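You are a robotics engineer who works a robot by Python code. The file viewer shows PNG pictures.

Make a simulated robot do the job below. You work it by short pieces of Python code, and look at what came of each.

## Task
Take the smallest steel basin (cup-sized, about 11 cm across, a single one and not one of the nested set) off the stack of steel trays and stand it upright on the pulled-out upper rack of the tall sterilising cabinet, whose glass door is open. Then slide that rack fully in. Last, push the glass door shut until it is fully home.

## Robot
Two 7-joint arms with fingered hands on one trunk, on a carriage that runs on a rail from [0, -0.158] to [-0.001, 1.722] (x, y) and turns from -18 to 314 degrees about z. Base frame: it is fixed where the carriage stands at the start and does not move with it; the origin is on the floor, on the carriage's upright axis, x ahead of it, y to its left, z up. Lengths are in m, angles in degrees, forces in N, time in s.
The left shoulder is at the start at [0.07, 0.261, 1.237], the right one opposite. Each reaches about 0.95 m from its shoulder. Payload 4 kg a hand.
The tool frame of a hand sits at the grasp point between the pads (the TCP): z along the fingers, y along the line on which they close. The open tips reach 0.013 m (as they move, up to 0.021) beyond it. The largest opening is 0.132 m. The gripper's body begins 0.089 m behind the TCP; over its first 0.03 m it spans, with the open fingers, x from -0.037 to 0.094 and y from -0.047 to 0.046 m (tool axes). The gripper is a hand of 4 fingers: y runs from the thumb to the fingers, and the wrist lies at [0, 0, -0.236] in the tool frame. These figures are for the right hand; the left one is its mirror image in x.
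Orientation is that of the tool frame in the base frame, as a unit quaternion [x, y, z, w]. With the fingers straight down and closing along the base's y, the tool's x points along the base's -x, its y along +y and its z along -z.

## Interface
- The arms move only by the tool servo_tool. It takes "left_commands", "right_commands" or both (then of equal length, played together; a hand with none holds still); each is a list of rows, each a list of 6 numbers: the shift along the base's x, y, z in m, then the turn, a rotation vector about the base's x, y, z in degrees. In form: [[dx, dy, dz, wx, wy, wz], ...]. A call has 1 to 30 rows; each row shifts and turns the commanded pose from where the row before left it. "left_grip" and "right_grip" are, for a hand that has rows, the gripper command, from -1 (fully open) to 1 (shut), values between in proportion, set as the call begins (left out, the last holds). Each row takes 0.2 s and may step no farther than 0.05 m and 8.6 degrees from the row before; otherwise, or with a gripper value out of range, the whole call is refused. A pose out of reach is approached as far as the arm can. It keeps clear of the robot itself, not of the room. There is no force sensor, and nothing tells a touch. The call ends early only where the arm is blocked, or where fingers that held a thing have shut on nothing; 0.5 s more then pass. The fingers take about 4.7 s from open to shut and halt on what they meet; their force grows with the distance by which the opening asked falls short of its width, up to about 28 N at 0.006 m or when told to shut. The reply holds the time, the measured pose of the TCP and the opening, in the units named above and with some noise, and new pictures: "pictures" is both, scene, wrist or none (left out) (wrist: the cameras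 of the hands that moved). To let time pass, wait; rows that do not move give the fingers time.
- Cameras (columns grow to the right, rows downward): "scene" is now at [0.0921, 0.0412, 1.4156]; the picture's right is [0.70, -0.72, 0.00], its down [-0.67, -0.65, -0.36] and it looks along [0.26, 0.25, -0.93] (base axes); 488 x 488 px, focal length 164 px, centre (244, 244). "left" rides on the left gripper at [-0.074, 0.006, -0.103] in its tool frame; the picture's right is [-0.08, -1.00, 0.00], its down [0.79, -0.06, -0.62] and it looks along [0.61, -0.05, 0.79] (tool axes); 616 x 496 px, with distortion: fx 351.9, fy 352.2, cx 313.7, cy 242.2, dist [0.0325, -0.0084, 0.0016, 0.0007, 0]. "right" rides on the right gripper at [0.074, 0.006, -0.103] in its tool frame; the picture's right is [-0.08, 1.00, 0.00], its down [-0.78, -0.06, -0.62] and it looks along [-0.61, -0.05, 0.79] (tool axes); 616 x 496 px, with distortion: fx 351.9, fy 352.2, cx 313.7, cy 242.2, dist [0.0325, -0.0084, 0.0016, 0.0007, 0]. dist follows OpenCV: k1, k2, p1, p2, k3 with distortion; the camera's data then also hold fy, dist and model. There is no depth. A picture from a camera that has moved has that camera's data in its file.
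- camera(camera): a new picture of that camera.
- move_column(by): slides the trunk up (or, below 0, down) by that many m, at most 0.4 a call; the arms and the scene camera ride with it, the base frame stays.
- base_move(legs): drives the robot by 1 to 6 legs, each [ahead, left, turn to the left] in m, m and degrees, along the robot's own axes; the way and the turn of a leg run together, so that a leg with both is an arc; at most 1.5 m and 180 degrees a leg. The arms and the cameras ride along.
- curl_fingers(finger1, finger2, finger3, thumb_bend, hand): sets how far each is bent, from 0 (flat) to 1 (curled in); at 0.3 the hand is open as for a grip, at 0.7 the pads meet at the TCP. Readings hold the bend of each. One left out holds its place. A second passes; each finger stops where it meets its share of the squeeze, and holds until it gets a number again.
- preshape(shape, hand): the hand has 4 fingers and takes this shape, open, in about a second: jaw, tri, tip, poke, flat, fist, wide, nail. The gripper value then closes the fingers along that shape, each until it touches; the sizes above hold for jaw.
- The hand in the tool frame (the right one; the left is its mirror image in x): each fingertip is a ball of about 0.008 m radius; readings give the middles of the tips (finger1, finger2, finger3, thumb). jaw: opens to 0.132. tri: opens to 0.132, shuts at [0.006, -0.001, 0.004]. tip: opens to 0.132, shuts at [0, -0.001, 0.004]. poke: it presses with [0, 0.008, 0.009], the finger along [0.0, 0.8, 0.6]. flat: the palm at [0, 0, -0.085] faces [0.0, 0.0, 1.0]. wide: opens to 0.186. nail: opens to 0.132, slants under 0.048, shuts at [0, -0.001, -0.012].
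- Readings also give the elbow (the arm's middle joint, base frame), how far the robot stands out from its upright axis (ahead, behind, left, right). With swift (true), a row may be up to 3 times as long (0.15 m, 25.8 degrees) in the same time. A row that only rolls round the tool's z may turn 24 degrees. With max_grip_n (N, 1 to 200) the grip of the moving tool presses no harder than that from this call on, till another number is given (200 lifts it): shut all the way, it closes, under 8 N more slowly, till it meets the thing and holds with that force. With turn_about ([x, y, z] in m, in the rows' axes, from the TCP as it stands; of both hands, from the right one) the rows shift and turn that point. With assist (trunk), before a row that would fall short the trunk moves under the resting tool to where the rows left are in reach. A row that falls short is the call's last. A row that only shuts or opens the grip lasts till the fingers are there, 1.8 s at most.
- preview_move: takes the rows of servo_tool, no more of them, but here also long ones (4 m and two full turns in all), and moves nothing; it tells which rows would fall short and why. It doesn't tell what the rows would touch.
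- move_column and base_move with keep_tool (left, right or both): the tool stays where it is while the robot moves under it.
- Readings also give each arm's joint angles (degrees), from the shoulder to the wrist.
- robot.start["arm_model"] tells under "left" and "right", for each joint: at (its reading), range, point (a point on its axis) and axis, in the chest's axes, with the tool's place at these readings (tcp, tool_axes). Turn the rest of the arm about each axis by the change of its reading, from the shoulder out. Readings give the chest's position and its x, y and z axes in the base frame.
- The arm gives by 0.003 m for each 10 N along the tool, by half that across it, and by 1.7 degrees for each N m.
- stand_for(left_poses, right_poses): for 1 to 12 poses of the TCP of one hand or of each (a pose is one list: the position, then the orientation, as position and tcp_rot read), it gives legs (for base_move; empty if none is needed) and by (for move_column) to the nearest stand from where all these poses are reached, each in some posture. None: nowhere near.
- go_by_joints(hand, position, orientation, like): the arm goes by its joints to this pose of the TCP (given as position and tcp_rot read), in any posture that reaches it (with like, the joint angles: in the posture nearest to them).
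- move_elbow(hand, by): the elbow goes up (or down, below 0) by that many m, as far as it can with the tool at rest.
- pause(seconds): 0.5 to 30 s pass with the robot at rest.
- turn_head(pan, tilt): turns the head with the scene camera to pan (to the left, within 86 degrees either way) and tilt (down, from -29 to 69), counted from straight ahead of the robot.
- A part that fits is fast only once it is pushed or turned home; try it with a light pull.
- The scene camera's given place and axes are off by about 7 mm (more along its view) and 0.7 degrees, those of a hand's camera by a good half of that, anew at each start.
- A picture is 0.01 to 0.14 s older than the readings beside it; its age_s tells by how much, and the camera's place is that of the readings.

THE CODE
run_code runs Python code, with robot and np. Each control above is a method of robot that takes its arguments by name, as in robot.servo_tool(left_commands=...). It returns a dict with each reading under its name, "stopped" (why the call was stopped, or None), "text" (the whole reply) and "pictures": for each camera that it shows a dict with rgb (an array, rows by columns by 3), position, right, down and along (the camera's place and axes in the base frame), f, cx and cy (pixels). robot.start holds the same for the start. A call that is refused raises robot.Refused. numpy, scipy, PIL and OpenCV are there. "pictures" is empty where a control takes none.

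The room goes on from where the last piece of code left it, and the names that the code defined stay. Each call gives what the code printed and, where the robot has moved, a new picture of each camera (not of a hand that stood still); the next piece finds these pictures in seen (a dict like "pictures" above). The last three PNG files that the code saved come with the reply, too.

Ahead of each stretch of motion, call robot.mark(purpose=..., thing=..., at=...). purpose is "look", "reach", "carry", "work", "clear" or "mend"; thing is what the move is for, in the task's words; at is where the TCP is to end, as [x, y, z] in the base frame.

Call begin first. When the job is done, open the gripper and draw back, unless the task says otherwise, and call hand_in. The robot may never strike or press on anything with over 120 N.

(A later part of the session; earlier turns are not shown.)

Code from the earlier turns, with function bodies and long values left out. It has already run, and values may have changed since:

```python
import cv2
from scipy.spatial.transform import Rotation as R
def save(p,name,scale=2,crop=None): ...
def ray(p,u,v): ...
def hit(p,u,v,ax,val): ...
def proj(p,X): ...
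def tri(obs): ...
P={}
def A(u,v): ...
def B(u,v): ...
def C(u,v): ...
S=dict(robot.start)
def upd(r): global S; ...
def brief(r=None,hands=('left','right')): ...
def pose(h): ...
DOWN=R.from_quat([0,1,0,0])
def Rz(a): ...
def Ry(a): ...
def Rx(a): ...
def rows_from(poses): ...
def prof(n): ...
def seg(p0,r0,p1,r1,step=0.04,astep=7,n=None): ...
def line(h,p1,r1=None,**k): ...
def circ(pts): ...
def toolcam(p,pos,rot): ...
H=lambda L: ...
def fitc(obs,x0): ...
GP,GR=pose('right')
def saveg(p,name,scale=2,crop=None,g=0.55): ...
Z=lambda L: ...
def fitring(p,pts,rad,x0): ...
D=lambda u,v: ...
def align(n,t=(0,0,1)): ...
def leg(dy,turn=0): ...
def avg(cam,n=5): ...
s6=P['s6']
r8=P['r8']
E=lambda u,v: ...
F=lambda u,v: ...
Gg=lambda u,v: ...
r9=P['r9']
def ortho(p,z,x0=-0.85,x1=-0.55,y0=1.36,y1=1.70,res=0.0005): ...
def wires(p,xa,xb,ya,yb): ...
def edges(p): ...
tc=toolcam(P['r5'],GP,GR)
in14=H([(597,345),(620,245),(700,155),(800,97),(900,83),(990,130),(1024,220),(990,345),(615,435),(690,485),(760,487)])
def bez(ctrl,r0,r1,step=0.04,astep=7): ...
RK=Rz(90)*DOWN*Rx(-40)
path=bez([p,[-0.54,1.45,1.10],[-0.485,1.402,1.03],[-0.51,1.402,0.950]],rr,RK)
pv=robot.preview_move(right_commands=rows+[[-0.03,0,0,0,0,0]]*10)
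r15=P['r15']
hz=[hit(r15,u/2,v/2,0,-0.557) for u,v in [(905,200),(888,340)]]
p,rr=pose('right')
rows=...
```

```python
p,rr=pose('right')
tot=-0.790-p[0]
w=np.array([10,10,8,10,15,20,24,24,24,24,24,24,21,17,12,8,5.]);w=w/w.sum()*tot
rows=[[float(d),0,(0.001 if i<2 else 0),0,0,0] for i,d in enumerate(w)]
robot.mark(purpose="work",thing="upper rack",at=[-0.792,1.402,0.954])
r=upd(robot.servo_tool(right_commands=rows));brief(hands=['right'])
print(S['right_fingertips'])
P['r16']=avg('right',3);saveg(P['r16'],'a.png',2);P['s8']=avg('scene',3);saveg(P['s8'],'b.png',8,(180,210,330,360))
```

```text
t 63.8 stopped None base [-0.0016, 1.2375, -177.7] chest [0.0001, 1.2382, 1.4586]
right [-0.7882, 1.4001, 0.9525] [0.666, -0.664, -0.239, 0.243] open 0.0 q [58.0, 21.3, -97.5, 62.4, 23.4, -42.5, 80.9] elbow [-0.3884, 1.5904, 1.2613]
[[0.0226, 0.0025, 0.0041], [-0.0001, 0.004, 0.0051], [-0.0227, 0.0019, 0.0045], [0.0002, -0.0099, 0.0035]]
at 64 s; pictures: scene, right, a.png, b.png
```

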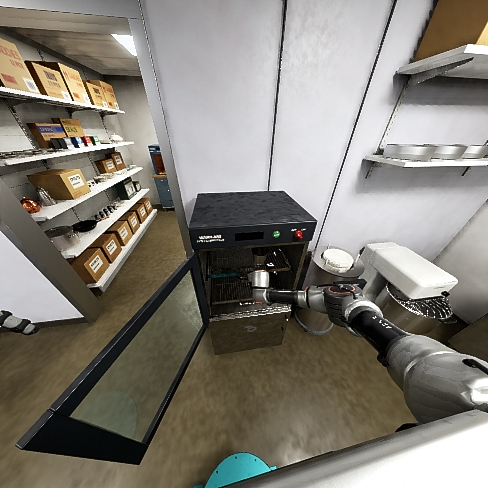

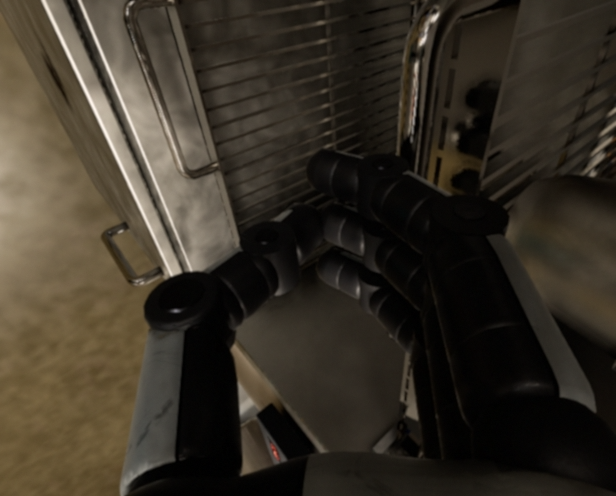

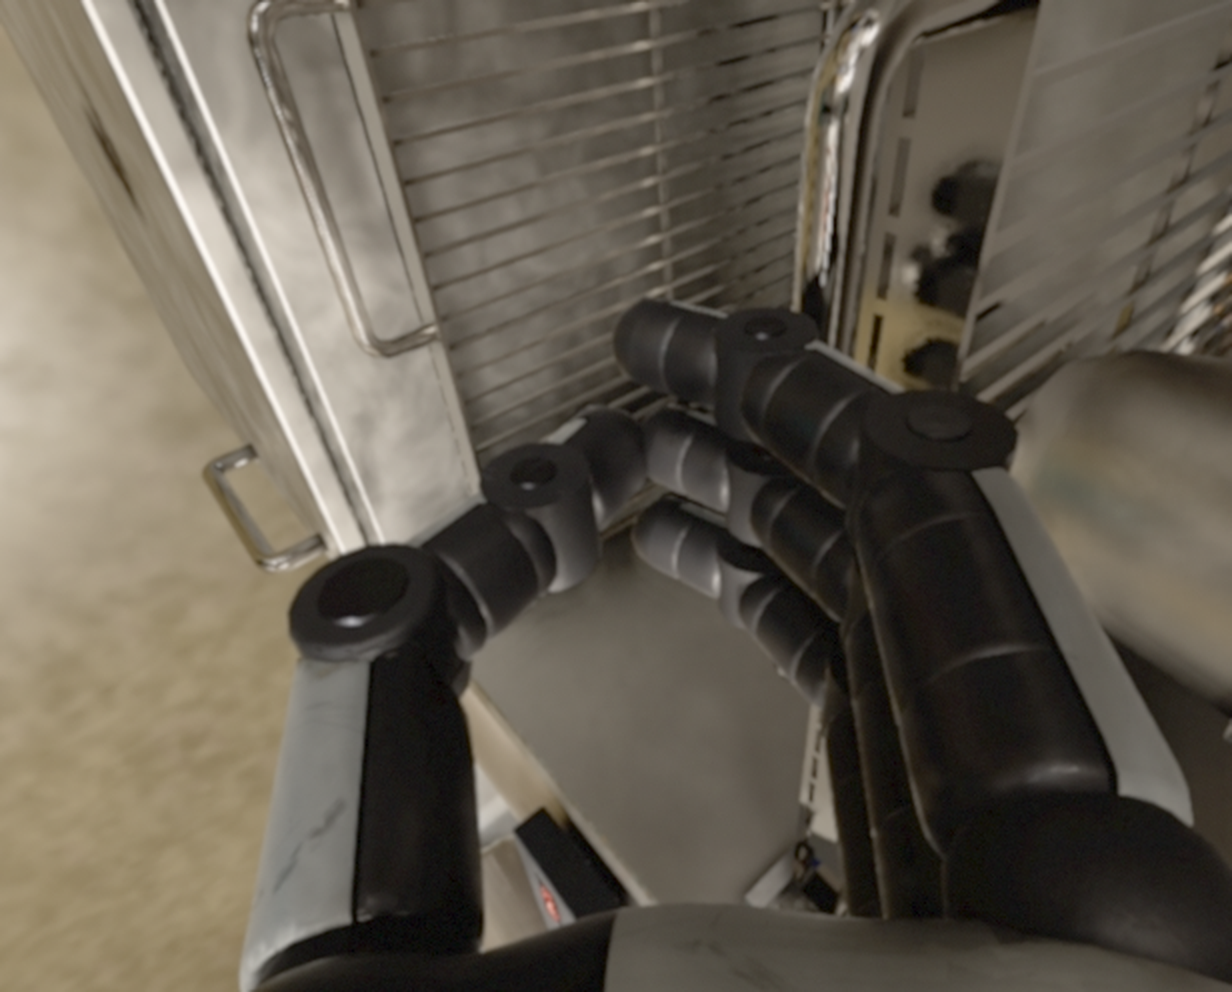

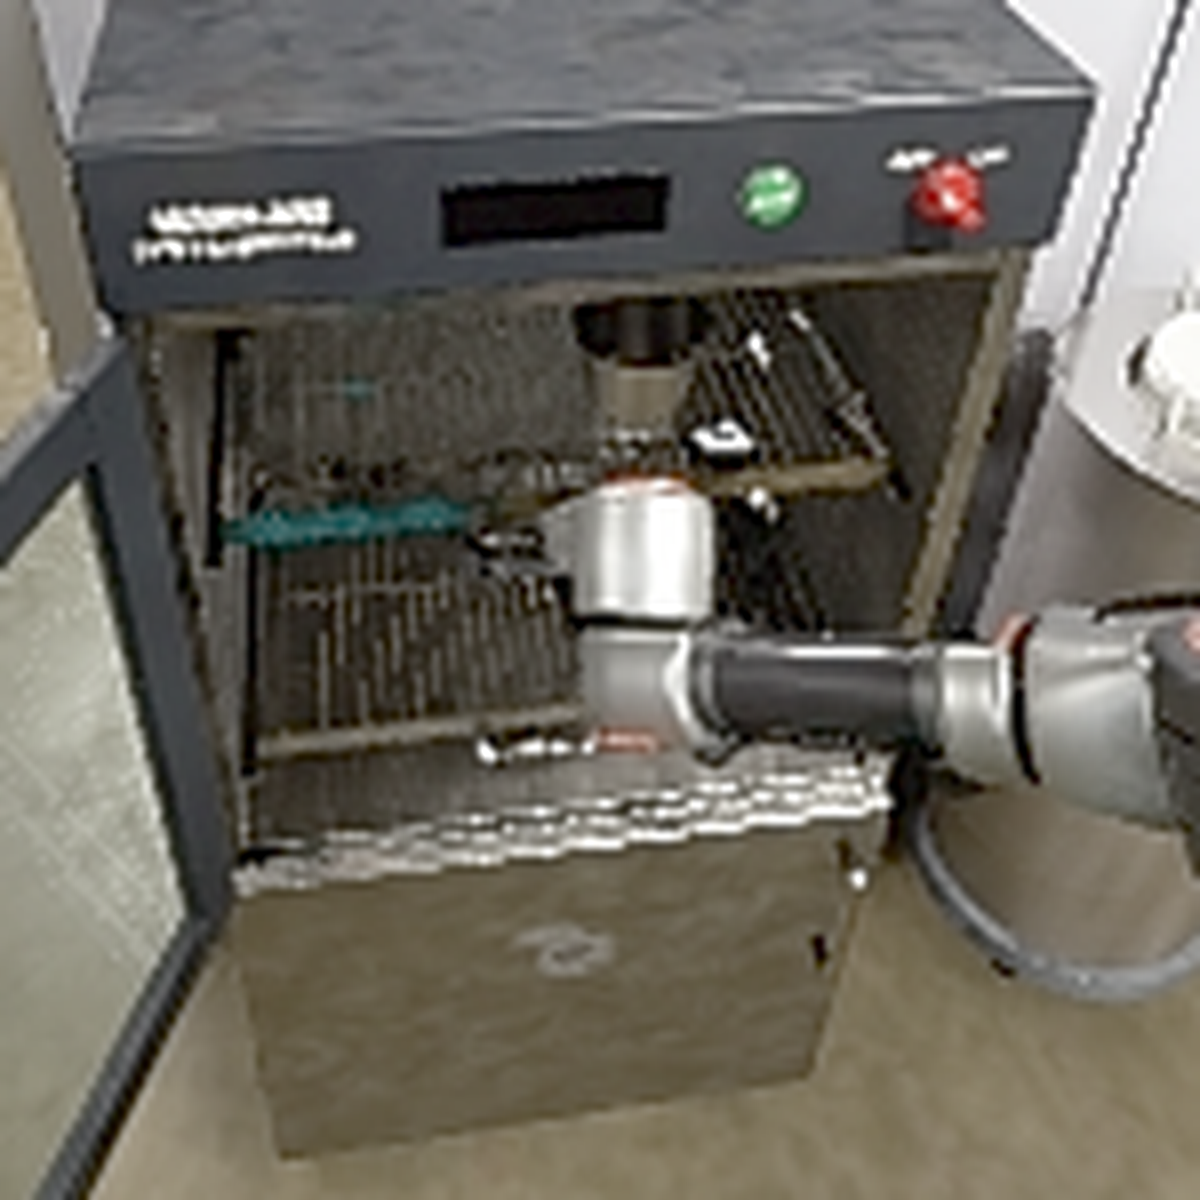

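```python
r16=P['r16']
print('lower handle corner',tri([(r8,*F(535,158)),(r9,772/2,112/2),(P['r10'],797/2,118/2),(r15,768/2,193/2),(r16,375/2,345/2)]))
print('lower handle',hit(r16,320/2,200/2,2,0.712),'lower bar top',hit(r16,405/2,200/2,2,0.721))
print('upper handle',hit(r16,838/2,200/2,2,0.969),'upper bar top',hit(r16,1003/2,180/2,2,0.977))
robot.mark(purpose="work",thing="upper rack",at=[-0.796,1.402,0.954])
r=upd(robot.servo_tool(right_commands=[[-0.003,0,0,0,0,0]]*2));brief(hands=['right'])
print(S['right_fingertips'])
P['r17']=avg('right',3);saveg(P['r17'],'a.png',2);P['s9']=avg('scene',3);saveg(P['s9'],'b.png',8,(180,210,330,360))
def shift(pa,pb,box):
    x0,y0,x1,y1=box
    a=np.asarray(pa['rgb'],np.float32).mean(2)[y0:y1,x0:x1];b=np.asarray(pb['rgb'],np.float32).mean(2)[y0:y1,x0:x1]
    w=np.eye(2,3,dtype=np.float32)
    try: cc,w=cv2.findTransformECC(a,b,w,cv2.MOTION_TRANSLATION,(3,100,1e-5),None,3)
    except Exception as e: return None
    return w[:,2],round(cc,3)
print('lower handle px',shift(r16,P['r17'],(150,120,230,190)),'upper bar px',shift(r16,P['r17'],(400,5,530,140)),'scene bar px',shift(P['s8'],P['s9'],(208,268,238,283)))
print(r16['position'],P['r17']['position'])
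```

```text
lower handle corner (array([-0.8206,  1.4694,  0.7143]), [0.0015, 0.0001, 0.001, 0.0009, 0.0022])
lower handle [-0.8207  1.4038  0.712 ] lower bar top [-0.8534  1.4101  0.721 ]
upper handle [-0.8215  1.3604  0.969 ] upper bar top [-0.8558  1.3643  0.977 ]
t 64.7 stopped None base [-0.0016, 1.2375, -177.7] chest [0.0028, 1.2374, 1.459]
right [-0.7908, 1.4005, 0.9521] [0.666, -0.663, -0.24, 0.243] open 0.0005 q [58.1, 20.9, -97.4, 61.3, 23.6, -42.1, 80.6] elbow [-0.386, 1.5876, 1.264]
[[0.023, 0.0012, 0.0045], [-0.0002, 0.0023, 0.0041], [-0.0232, 0.0008, 0.0038], [0.0, -0.0118, 0.0028]]
lower handle px (array([-4.0068,  0.7279], dtype=float32), 0.995) upper bar px (array([-8.1964,  0.443 ], dtype=float32), 0.952) scene bar px (array([-0.1132,  0.1166], dtype=float32), 0.912)
[-0.7278  1.3262  1.0359] [-0.7294  1.3258  1.0364]
at 65 s; pictures: scene, a.png, b.png
```

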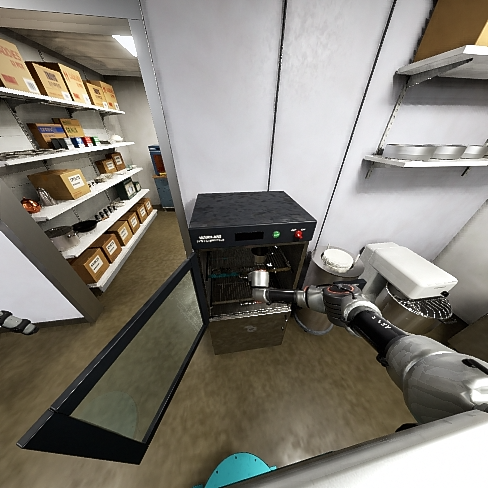

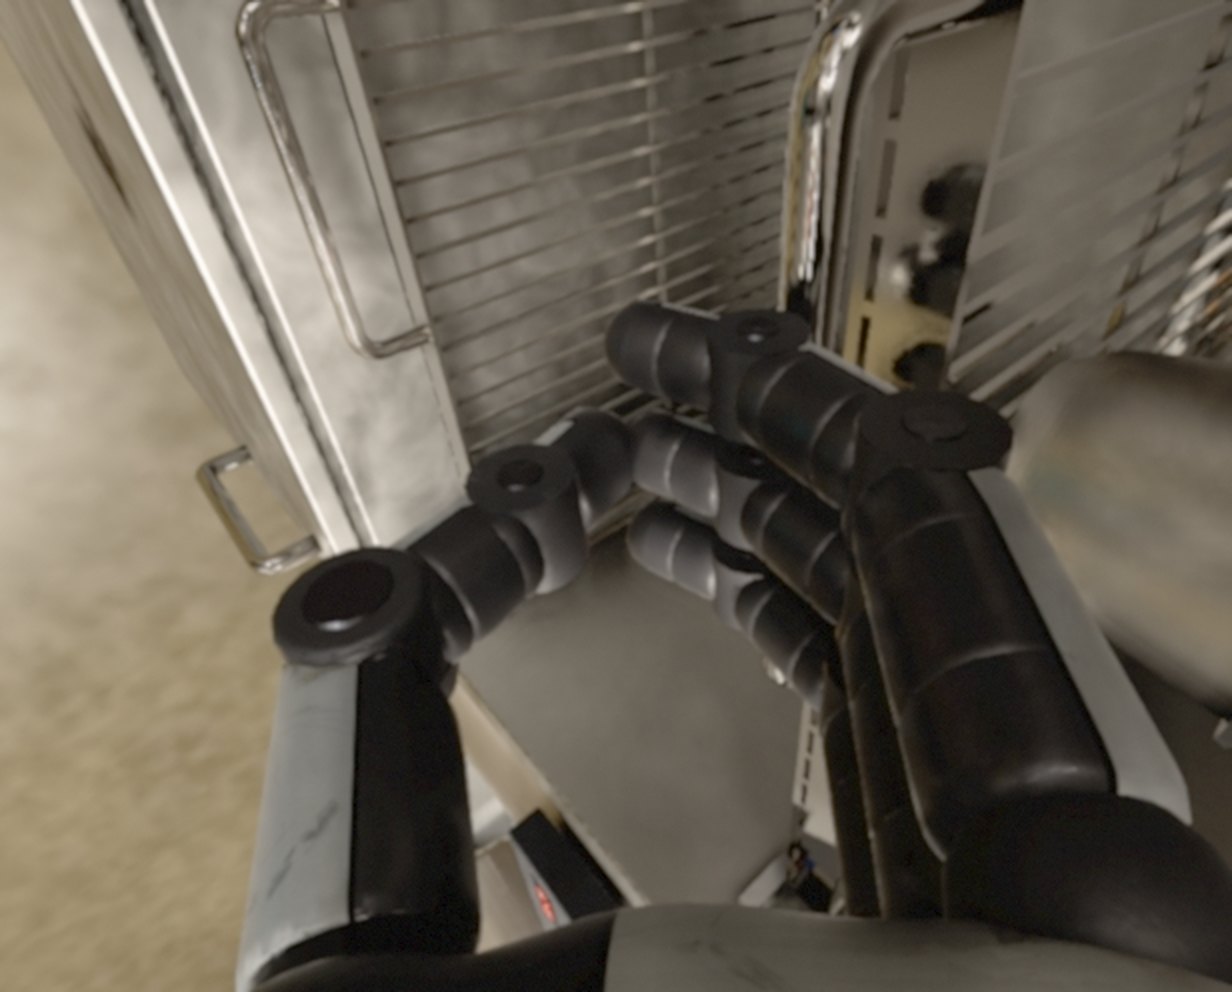

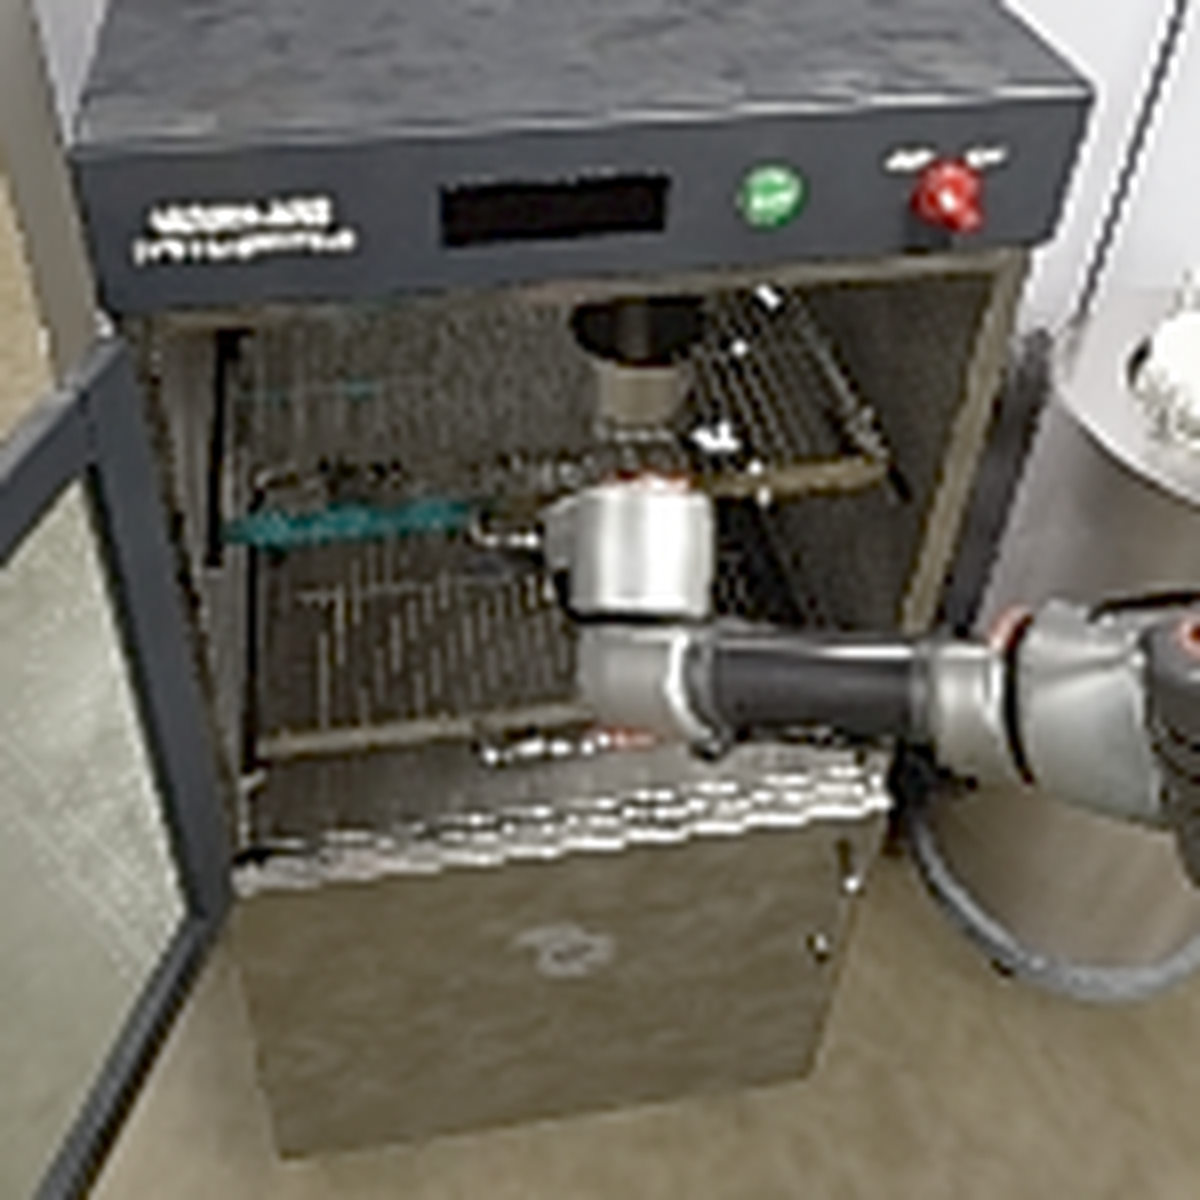

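```python
def plane(p,a,b):
    o,d1=ray(p,*a);_,d2=ray(p,*b);n=np.cross(d1,d2);n/=np.linalg.norm(n);return n,n@o
def yline(obs,y=1.55):
    Am=[];b=[]
    for p,a,c in obs:
        n,d=plane(p,a,c);Am.append([n[0],n[2]]);b.append(d-n[1]*y)
    s=np.linalg.lstsq(np.array(Am),np.array(b),rcond=None);return s[0],np.array(Am)@s[0]-b
print('lower door outer top edge',yline([(r16,(82/2,0),(332/2,556/2)),(r15,(610/2,0),(641/2,420/2)),(r8,F(432,5),F(248,425)),(P['r10'],(703/2,0),(567/2,345/2))]))
print('sill',yline([(r16,(160/2,0),(378/2,540/2)),(r15,(668/2,0),(680/2,290/2)),(r8,F(505,5),F(340,345)),(P['r10'],(760/2,0),(683/2,180/2))]))
P['l9']=avg('left',3);l9=P['l9']
saveg(l9,'a.png',4,(316,0,616,310))
saveg(P['s6'],'b.png',5,(0,235,230,475))
```

```text
lower door outer top edge (array([-0.7791,  0.6132]), array([ 0.0007,  0.0009, -0.0023,  0.0008]))
sill (array([-0.8029,  0.6429]), array([ 0.0021,  0.0018, -0.004 ,  0.0003]))
at 65 s; pictures: a.png, b.png
```

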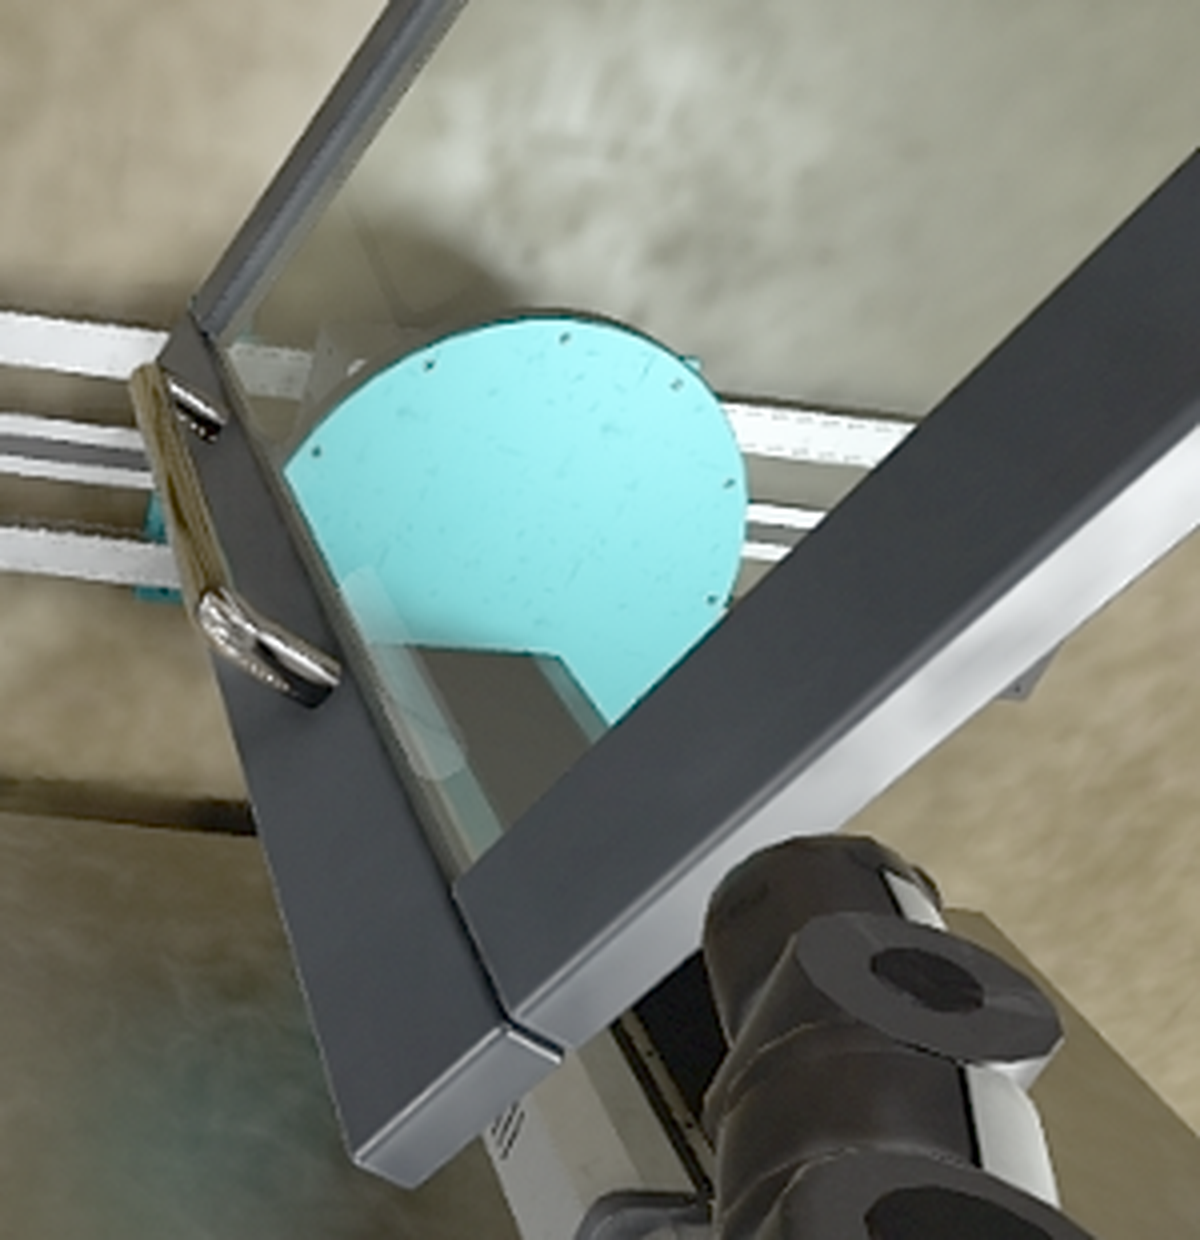

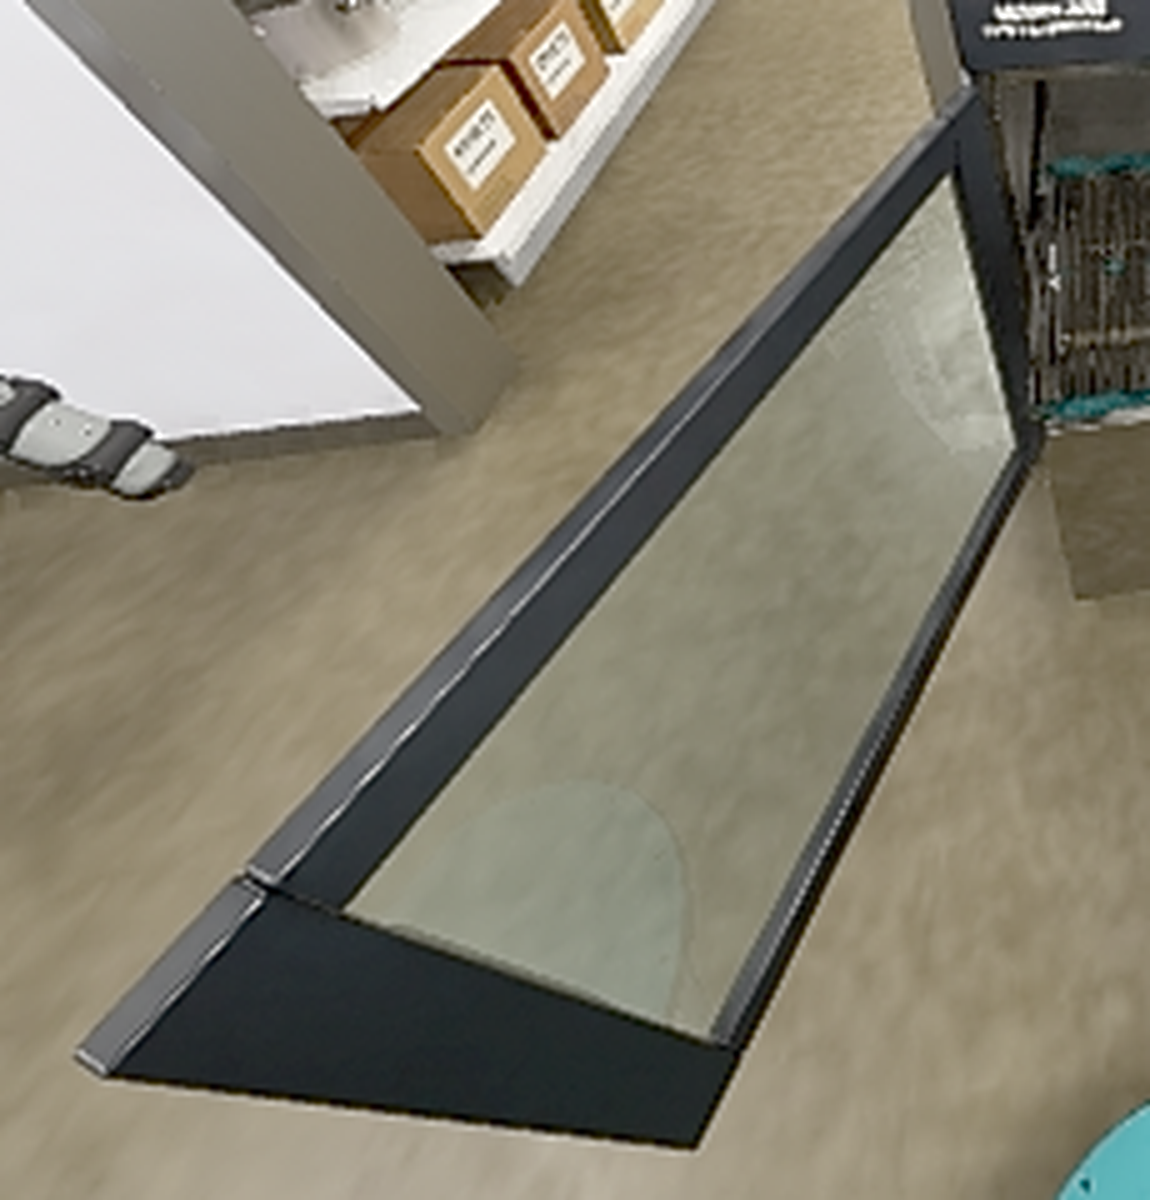

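```python
Lq=lambda u,v:(316+u/4,v/4)
Sq=lambda u,v:(u/5,235+v/5)
print('tip outer',tri([(l9,*Lq(356,1162)),(s6,*Sq(75,1055))]))
print('joint outer',tri([(l9,*Lq(508,1023)),(s6,*Sq(243,873))]))
print('joint inner',tri([(l9,*Lq(563,1055)),(s6,*Sq(268,888))]))
for z in (1.215,1.22,1.225):
    a=hit(l9,*Lq(356,1162),2,z);b=hit(l9,*Lq(1200,415),2,z);c=hit(l9,*Lq(412,1190),2,z);d=hit(l9,*Lq(508,1023),2,z)
    print(z,a,b,np.degrees(np.arctan2(*(a-b)[[1,0]])),'thick',np.linalg.norm(a-c),'stile',np.linalg.norm(a-d))
    a=hit(s6,*Sq(75,1055),2,z);b=hit(s6,*Sq(962,86),2,z);print('   scene',a,b,np.degrees(np.arctan2(*(a-b)[[1,0]])),np.linalg.norm(a-b))
print(hit(s6,*E(72,152),0,-0.78),hit(P['s7'],*E(1097,93),0,-0.78),hit(s6,*E(108,315),0,-0.78),hit(P['s7'],*E(1052,240),0,-0.78))
def fk(h,q):
    m=robot.start['arm_model'][h];Rm=np.eye(3);t=np.zeros(3);pts=[]
    for i in range(7):
        p=np.array(m['point'][i]);a=np.array(m['axis'][i]);pts.append(Rm@p+t)
        Ri=R.from_rotvec(a*(q[i]-m['at'][i]),degrees=True).as_matrix()
        t=Rm@(p-Ri@p)+t;Rm=Rm@Ri
    return pts,Rm@np.array(m['tcp'])+t,Rm@np.array(m['tool_axes']).T
for q4 in (2,15,25,35,45,55,65):
    q=list(robot.start['arm_model']['left']['at']);q[3]=q4;pts,_,_=fk('left',q);print(q4,np.linalg.norm(pts[5]-pts[1]))
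print(S['chest axes'])
```

```text
tip outer (array([-0.2334,  0.8496,  1.2208]), [0.0016, 0.0016])
joint outer (array([-0.2769,  0.8695,  1.2207]), [0.0008, 0.0008])
joint inner (array([-0.2705,  0.8832,  1.2213]), [0.0007, 0.0007])
1.215 [-0.2294  0.8531  1.215 ] [-0.4031  0.9351  1.215 ] -25.283548166651773 thick 0.016877117488245504 stile 0.048159165782984105
   scene [-0.2335  0.8431  1.215 ] [-0.7754  1.0916  1.215 ] -24.635906820940725 0.5961624810588391
1.22 [-0.2343  0.8507  1.22  ] [-0.4041  0.9309  1.22  ] -25.283548166651745 thick 0.016502237046480864 stile 0.04708943753369524
   scene [-0.2325  0.8474  1.22  ] [-0.7686  1.0933  1.22  ] -24.635906820940715 0.589801379041566
1.225 [-0.2392  0.8483  1.225 ] [-0.4052  0.9267  1.225 ] -25.28354816665181 thick 0.016127356604716245 stile 0.04601970928440637
   scene [-0.2316  0.8518  1.225 ] [-0.7619  1.095   1.225 ] -24.635906820940704 0.5834402770242928
[-0.78    1.0982  1.336 ] [-0.78    1.6807  1.3302] [-0.78    1.0982  1.2274] [-0.78    1.6787  1.2271]
2 0.7057141081200697
15 0.6991401433102399
25 0.687980904984817
35 0.6716064033326683
45 0.6501427975738931
55 0.6237557011323978
65 0.5926491657892797
[[-0.9992, -0.0388, 0.0021], [0.0388, -0.9992, 0.0], [0.0021, 0.0, 1.0]]
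at 65 s; pictures: none, as the robot has not moved
```

```python
HG=np.array([-0.774,1.10]);RD=0.335;ZD=1.190
def dpose(phi,gap=0.0):
    a=np.radians(phi);u=np.array([np.cos(a),np.sin(a)]);n=np.array([-np.sin(a),np.cos(a)])
    xy=HG+RD*u+(0.004-0.0165-gap)*n
    yaw=77+(phi+25)/115*91
    return np.r_[xy,ZD],Rz(yaw-90)*Rx(60)*R.from_quat([1,0,0,0])
print(dpose(-25,0.025)[0],dpose(-25)[1].as_matrix(),dpose(90)[0])
def bezn(ctrl,r0,r1,n):
    ctrl=np.array(ctrl,float);t=np.linspace(0,1,400)[:,None];pts=[c[None] for c in ctrl]
    while len(pts)>1: pts=[a*(1-t)+b*t for a,b in zip(pts[:-1],pts[1:])]
    pts=pts[0];L=np.r_[0,np.cumsum(np.linalg.norm(np.diff(pts,axis=0),axis=1))]
    rv=(r1*r0.inv()).as_rotvec(degrees=True)
    return [(np.array([np.interp(s*L[-1],L,pts[:,k]) for k in range(3)]),R.from_rotvec(rv*s,degrees=True)*r0) for s in prof(n)]
p,rr=pose('right')
RR=Rz(205)*Ry(-20)*DOWN
pr=bez([p,[-0.58,1.40,0.96],[-0.48,1.55,1.08],[-0.50,1.85,1.17]],rr,RR,step=0.046,astep=8)
pl0,rl0=pose('left');pc,rc=dpose(-25,0.028)
pl=bezn([pl0,[-0.50,0.84,1.22],pc],rl0,rc,len(pr)-1)
rowsR=rows_from(pr);rowsL=rows_from(pl)
pv=robot.preview_move(left_commands=rowsL,right_commands=rowsR);print(len(rowsR),pv['text'])
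full=[pl[0],pl[len(pl)//2],pl[-1]]+[dpose(a) for a in np.linspace(-25,91,14)]
print(robot.preview_move(left_commands=rows_from(full))['text'])
print('urn box',tri([(s6,855/2.5,732/2.5),(r15,740/2,725/2),(r9,485/2,672/2)]))
```

```text
[-0.4862  0.9244  1.19  ] [[ 0.9744 -0.1125  0.1948]
 [-0.225  -0.4872  0.8438]
 [ 0.     -0.866  -0.5   ]] [-0.7615  1.435   1.19  ]
16 every row is in reach
left fingertips at the last pose, as now bent (base frame): [[-0.52, 0.895, 1.123], [-0.498, 0.889, 1.123], [-0.475, 0.884, 1.123], [-0.481, 0.962, 1.254]]
right fingertips at the last pose, as now bent (base frame): [[-0.487, 1.858, 1.158], [-0.506, 1.848, 1.166], [-0.526, 1.84, 1.174], [-0.511, 1.861, 1.167]]
left hand would fall short: row 13, 14, 15, 16 (row 13: the arm would meet the other arm; short by 0.038 m and 6.0 degrees; another posture of the arm reaches the last pose; with assist the robot looks for a place from which the rows are in reach)
left fingertips at the last pose, as now bent (base frame): [[-0.743, 1.406, 1.123], [-0.738, 1.428, 1.123], [-0.734, 1.451, 1.123], [-0.811, 1.443, 1.254]]
urn box (array([-0.807 ,  2.0517,  0.7227]), [0.0019, 0.001, 0.0026])
at 65 s; pictures: scene
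```

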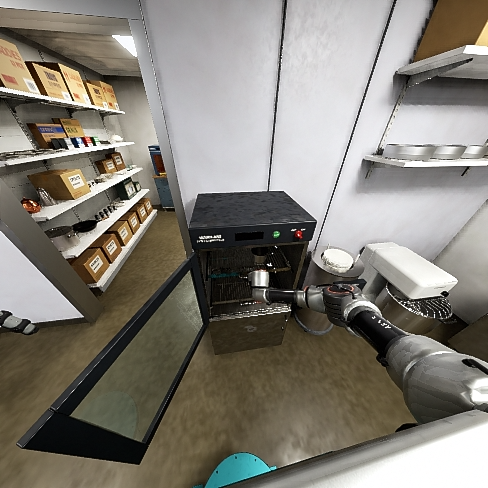

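```python
pr=bezn([p,[-0.58,1.40,0.96],[-0.48,1.55,1.08],[-0.50,1.85,1.17]],rr,RR,18)
pc,rc=dpose(-25,0.036)
pl=bezn([pl0,[-0.50,0.84,1.22],pc],rl0,rc,18)
robot.mark(purpose="reach",thing="glass door",at=list(map(float,pc)))
r=upd(robot.servo_tool(left_commands=rows_from(pl),right_commands=rows_from(pr),left_grip=0.97,right_grip=-1));brief()
print(S['left_fingertips'])
P['r18']=avg('right',3);P['l10']=avg('left',2);P['s10']=avg('scene',3)
saveg(P['r18'],'a.png',2);saveg(P['l10'],'b.png',1.5);saveg(P['s10'],'c.png',8,(180,210,330,360))
```

```text
t 68.7 stopped None base [-0.0016, 1.2375, -177.7] chest [-0.0017, 1.2379, 1.4597]
left [-0.4948, 0.9141, 1.1899] [0.86, -0.099, 0.057, -0.497] open 0.0378 q [33.6, 50.0, -29.3, 73.5, -64.5, 99.4, -94.9] elbow [-0.2132, 0.6902, 1.265]
right [-0.5059, 1.8489, 1.1694] [0.961, 0.214, -0.171, 0.039] open 0.1321 q [95.1, 95.0, -105.1, 106.5, 91.1, -60.7, -102.5] elbow [-0.093, 1.8703, 1.4506]
[[-0.0227, 0.023, 0.005], [-0.0003, 0.0234, 0.0049], [0.0227, 0.023, 0.0048], [-0.0004, -0.033, 0.004]]
at 70 s; pictures: scene, right, left, a.png, b.png, c.png
```

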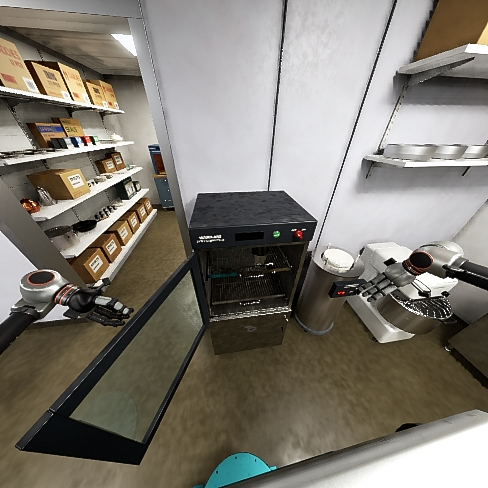

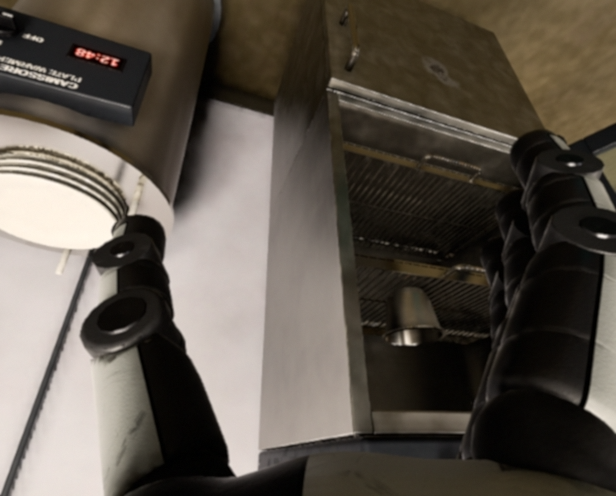

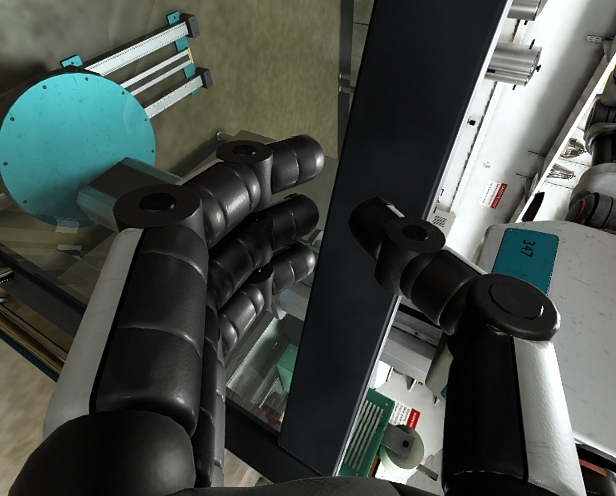

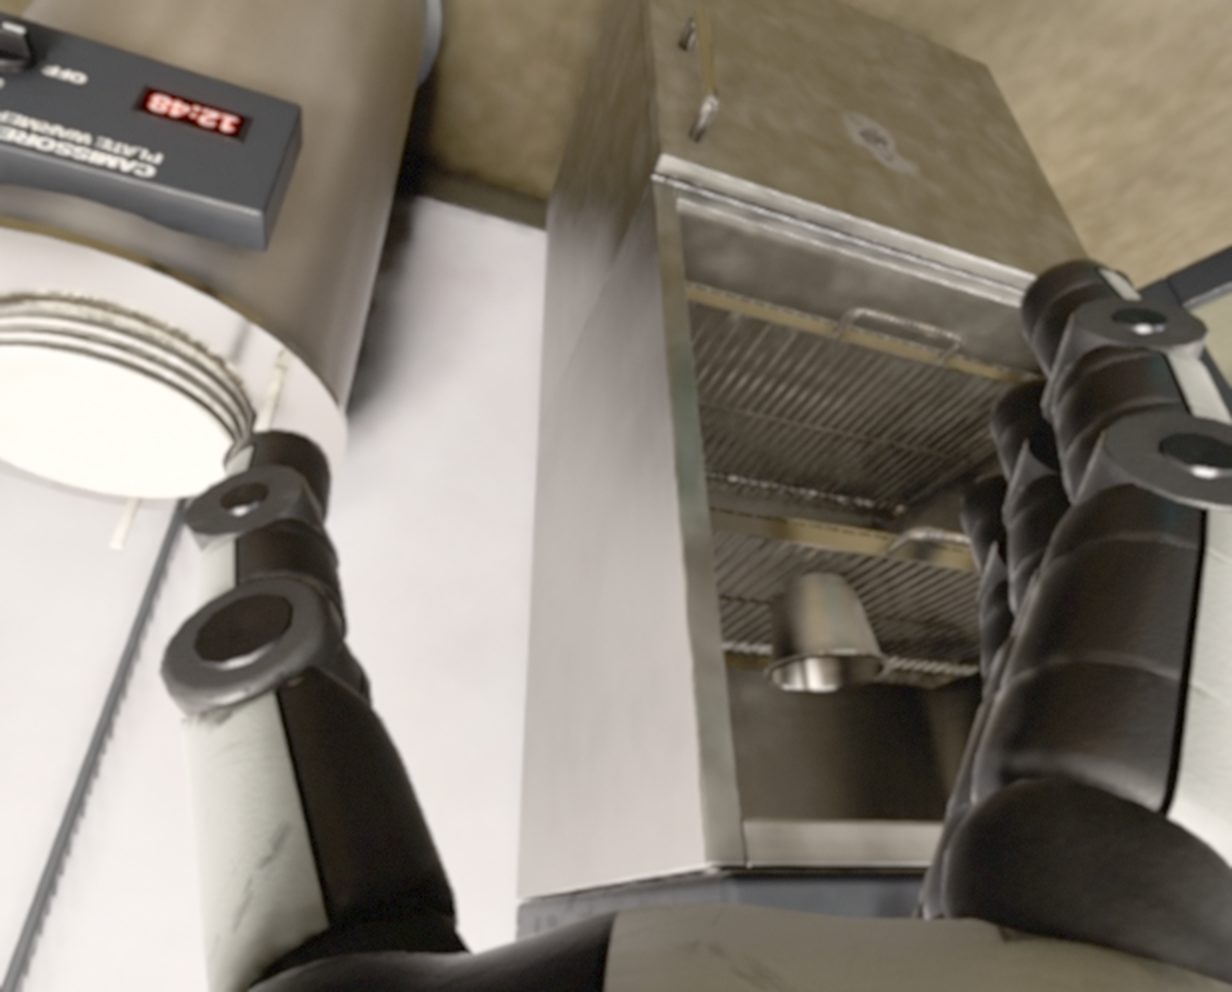

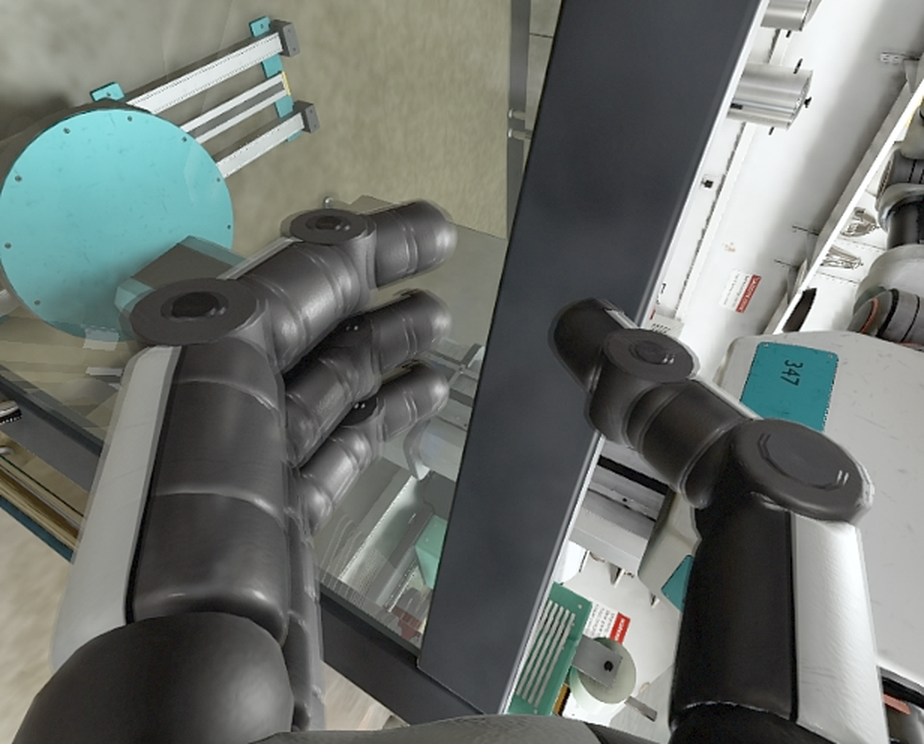

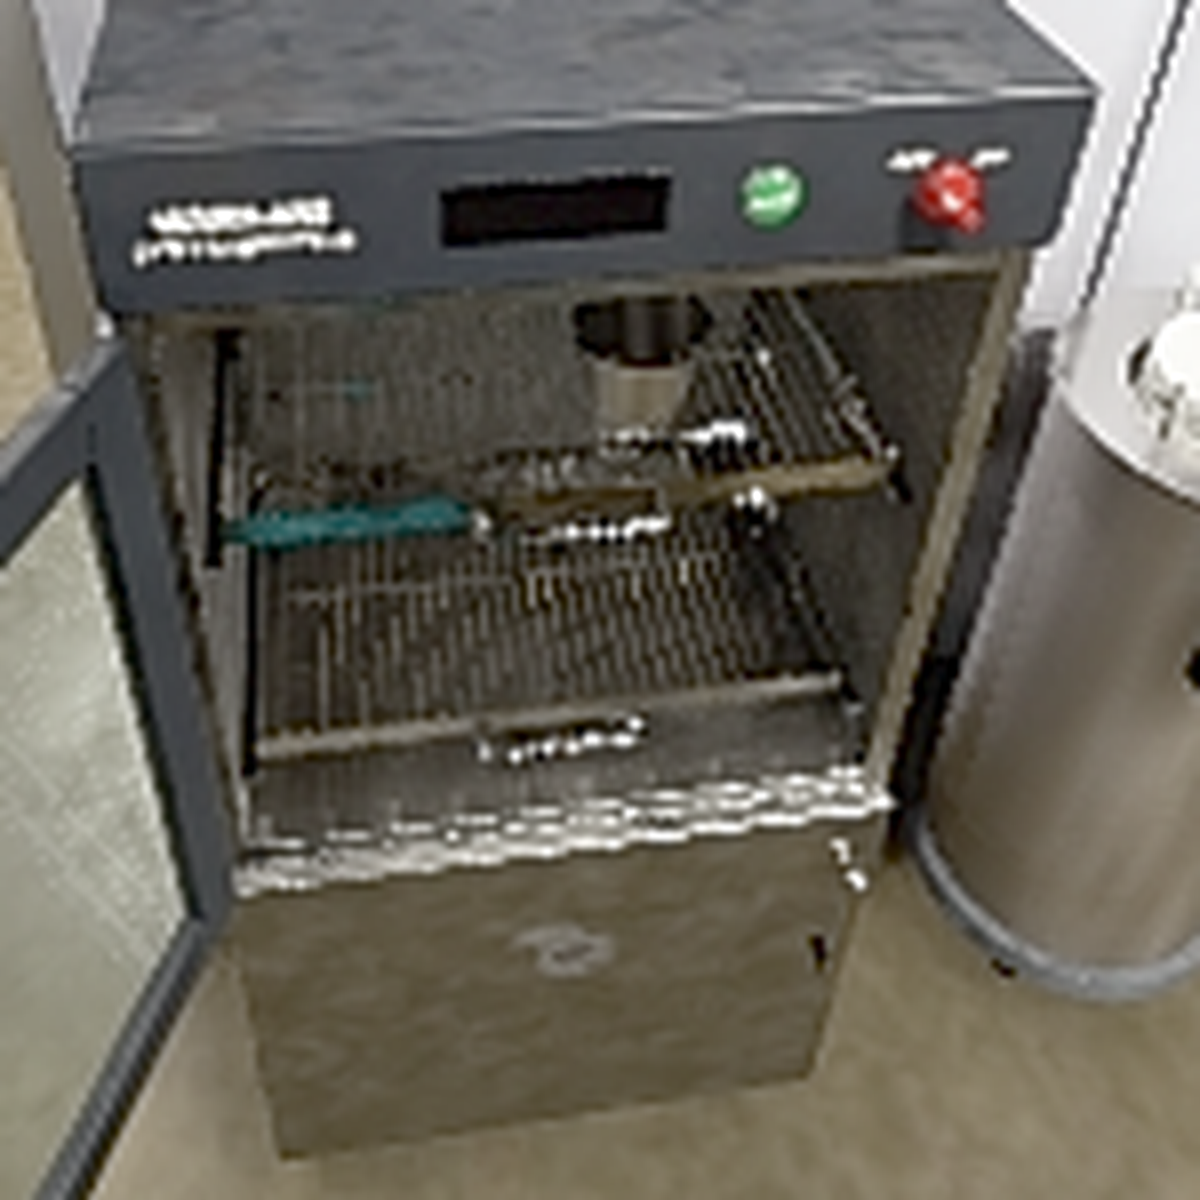

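```python
pl0,rl0=pose('left')
path=[(pl0,rl0)]+[dpose(-25,g) for g in (0.028,0.018,0.008)]
w=np.array([2,2.5,3.5,4.5]+[5.3]*16+[4.8,4,3.2,2.4,1.6,1.0]);w=w/w.sum()*(89+26.4)
path+=[dpose(a) for a in -26.4+np.cumsum(w)]
rows=rows_from(path)
pv=robot.preview_move(left_commands=rows+[[-0.015,0,0,0,0,0]]);print(len(rows),pv['text'])
if 'every row is in reach' in pv['text']:
    robot.mark(purpose="work",thing="glass door",at=[-0.765,1.435,1.19])
    r=upd(robot.servo_tool(left_commands=rows));brief()
    print(S['left_fingertips'])
    P['r19']=avg('right',3);P['l11']=avg('left',2);P['s11']=avg('scene',3)
    saveg(P['r19'],'a.png',2);saveg(P['l11'],'b.png',2);saveg(P['s11'],'c.png',8,(180,210,330,360))
```

```text
29 every row is in reach
left fingertips at the last pose, as now bent (base frame): [[-0.776, 1.413, 1.181], [-0.771, 1.435, 1.181], [-0.766, 1.458, 1.181], [-0.781, 1.438, 1.202]]
t 76.0 stopped None base [-0.0016, 1.2375, -177.7] chest [-0.0015, 1.2379, 1.4596]
left [-0.7539, 1.4371, 1.1895] [0.678, 0.54, -0.31, -0.391] open 0.0 q [77.2, -16.7, -85.9, 46.9, -158.0, 53.2, 68.7] elbow [-0.4037, 1.0959, 1.3829]
right [-0.5055, 1.8488, 1.1691] [0.961, 0.213, -0.171, 0.038] open 0.1321 q [95.1, 95.0, -105.1, 106.7, 90.8, -60.7, -102.2] elbow [-0.0929, 1.8704, 1.4505]
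[[-0.0225, 0.0017, 0.0038], [0.0004, 0.0068, 0.005], [0.0227, 0.0018, 0.0044], [0.0008, -0.0082, 0.0025]]
at 76 s; pictures: scene, left, a.png, b.png, c.png
```

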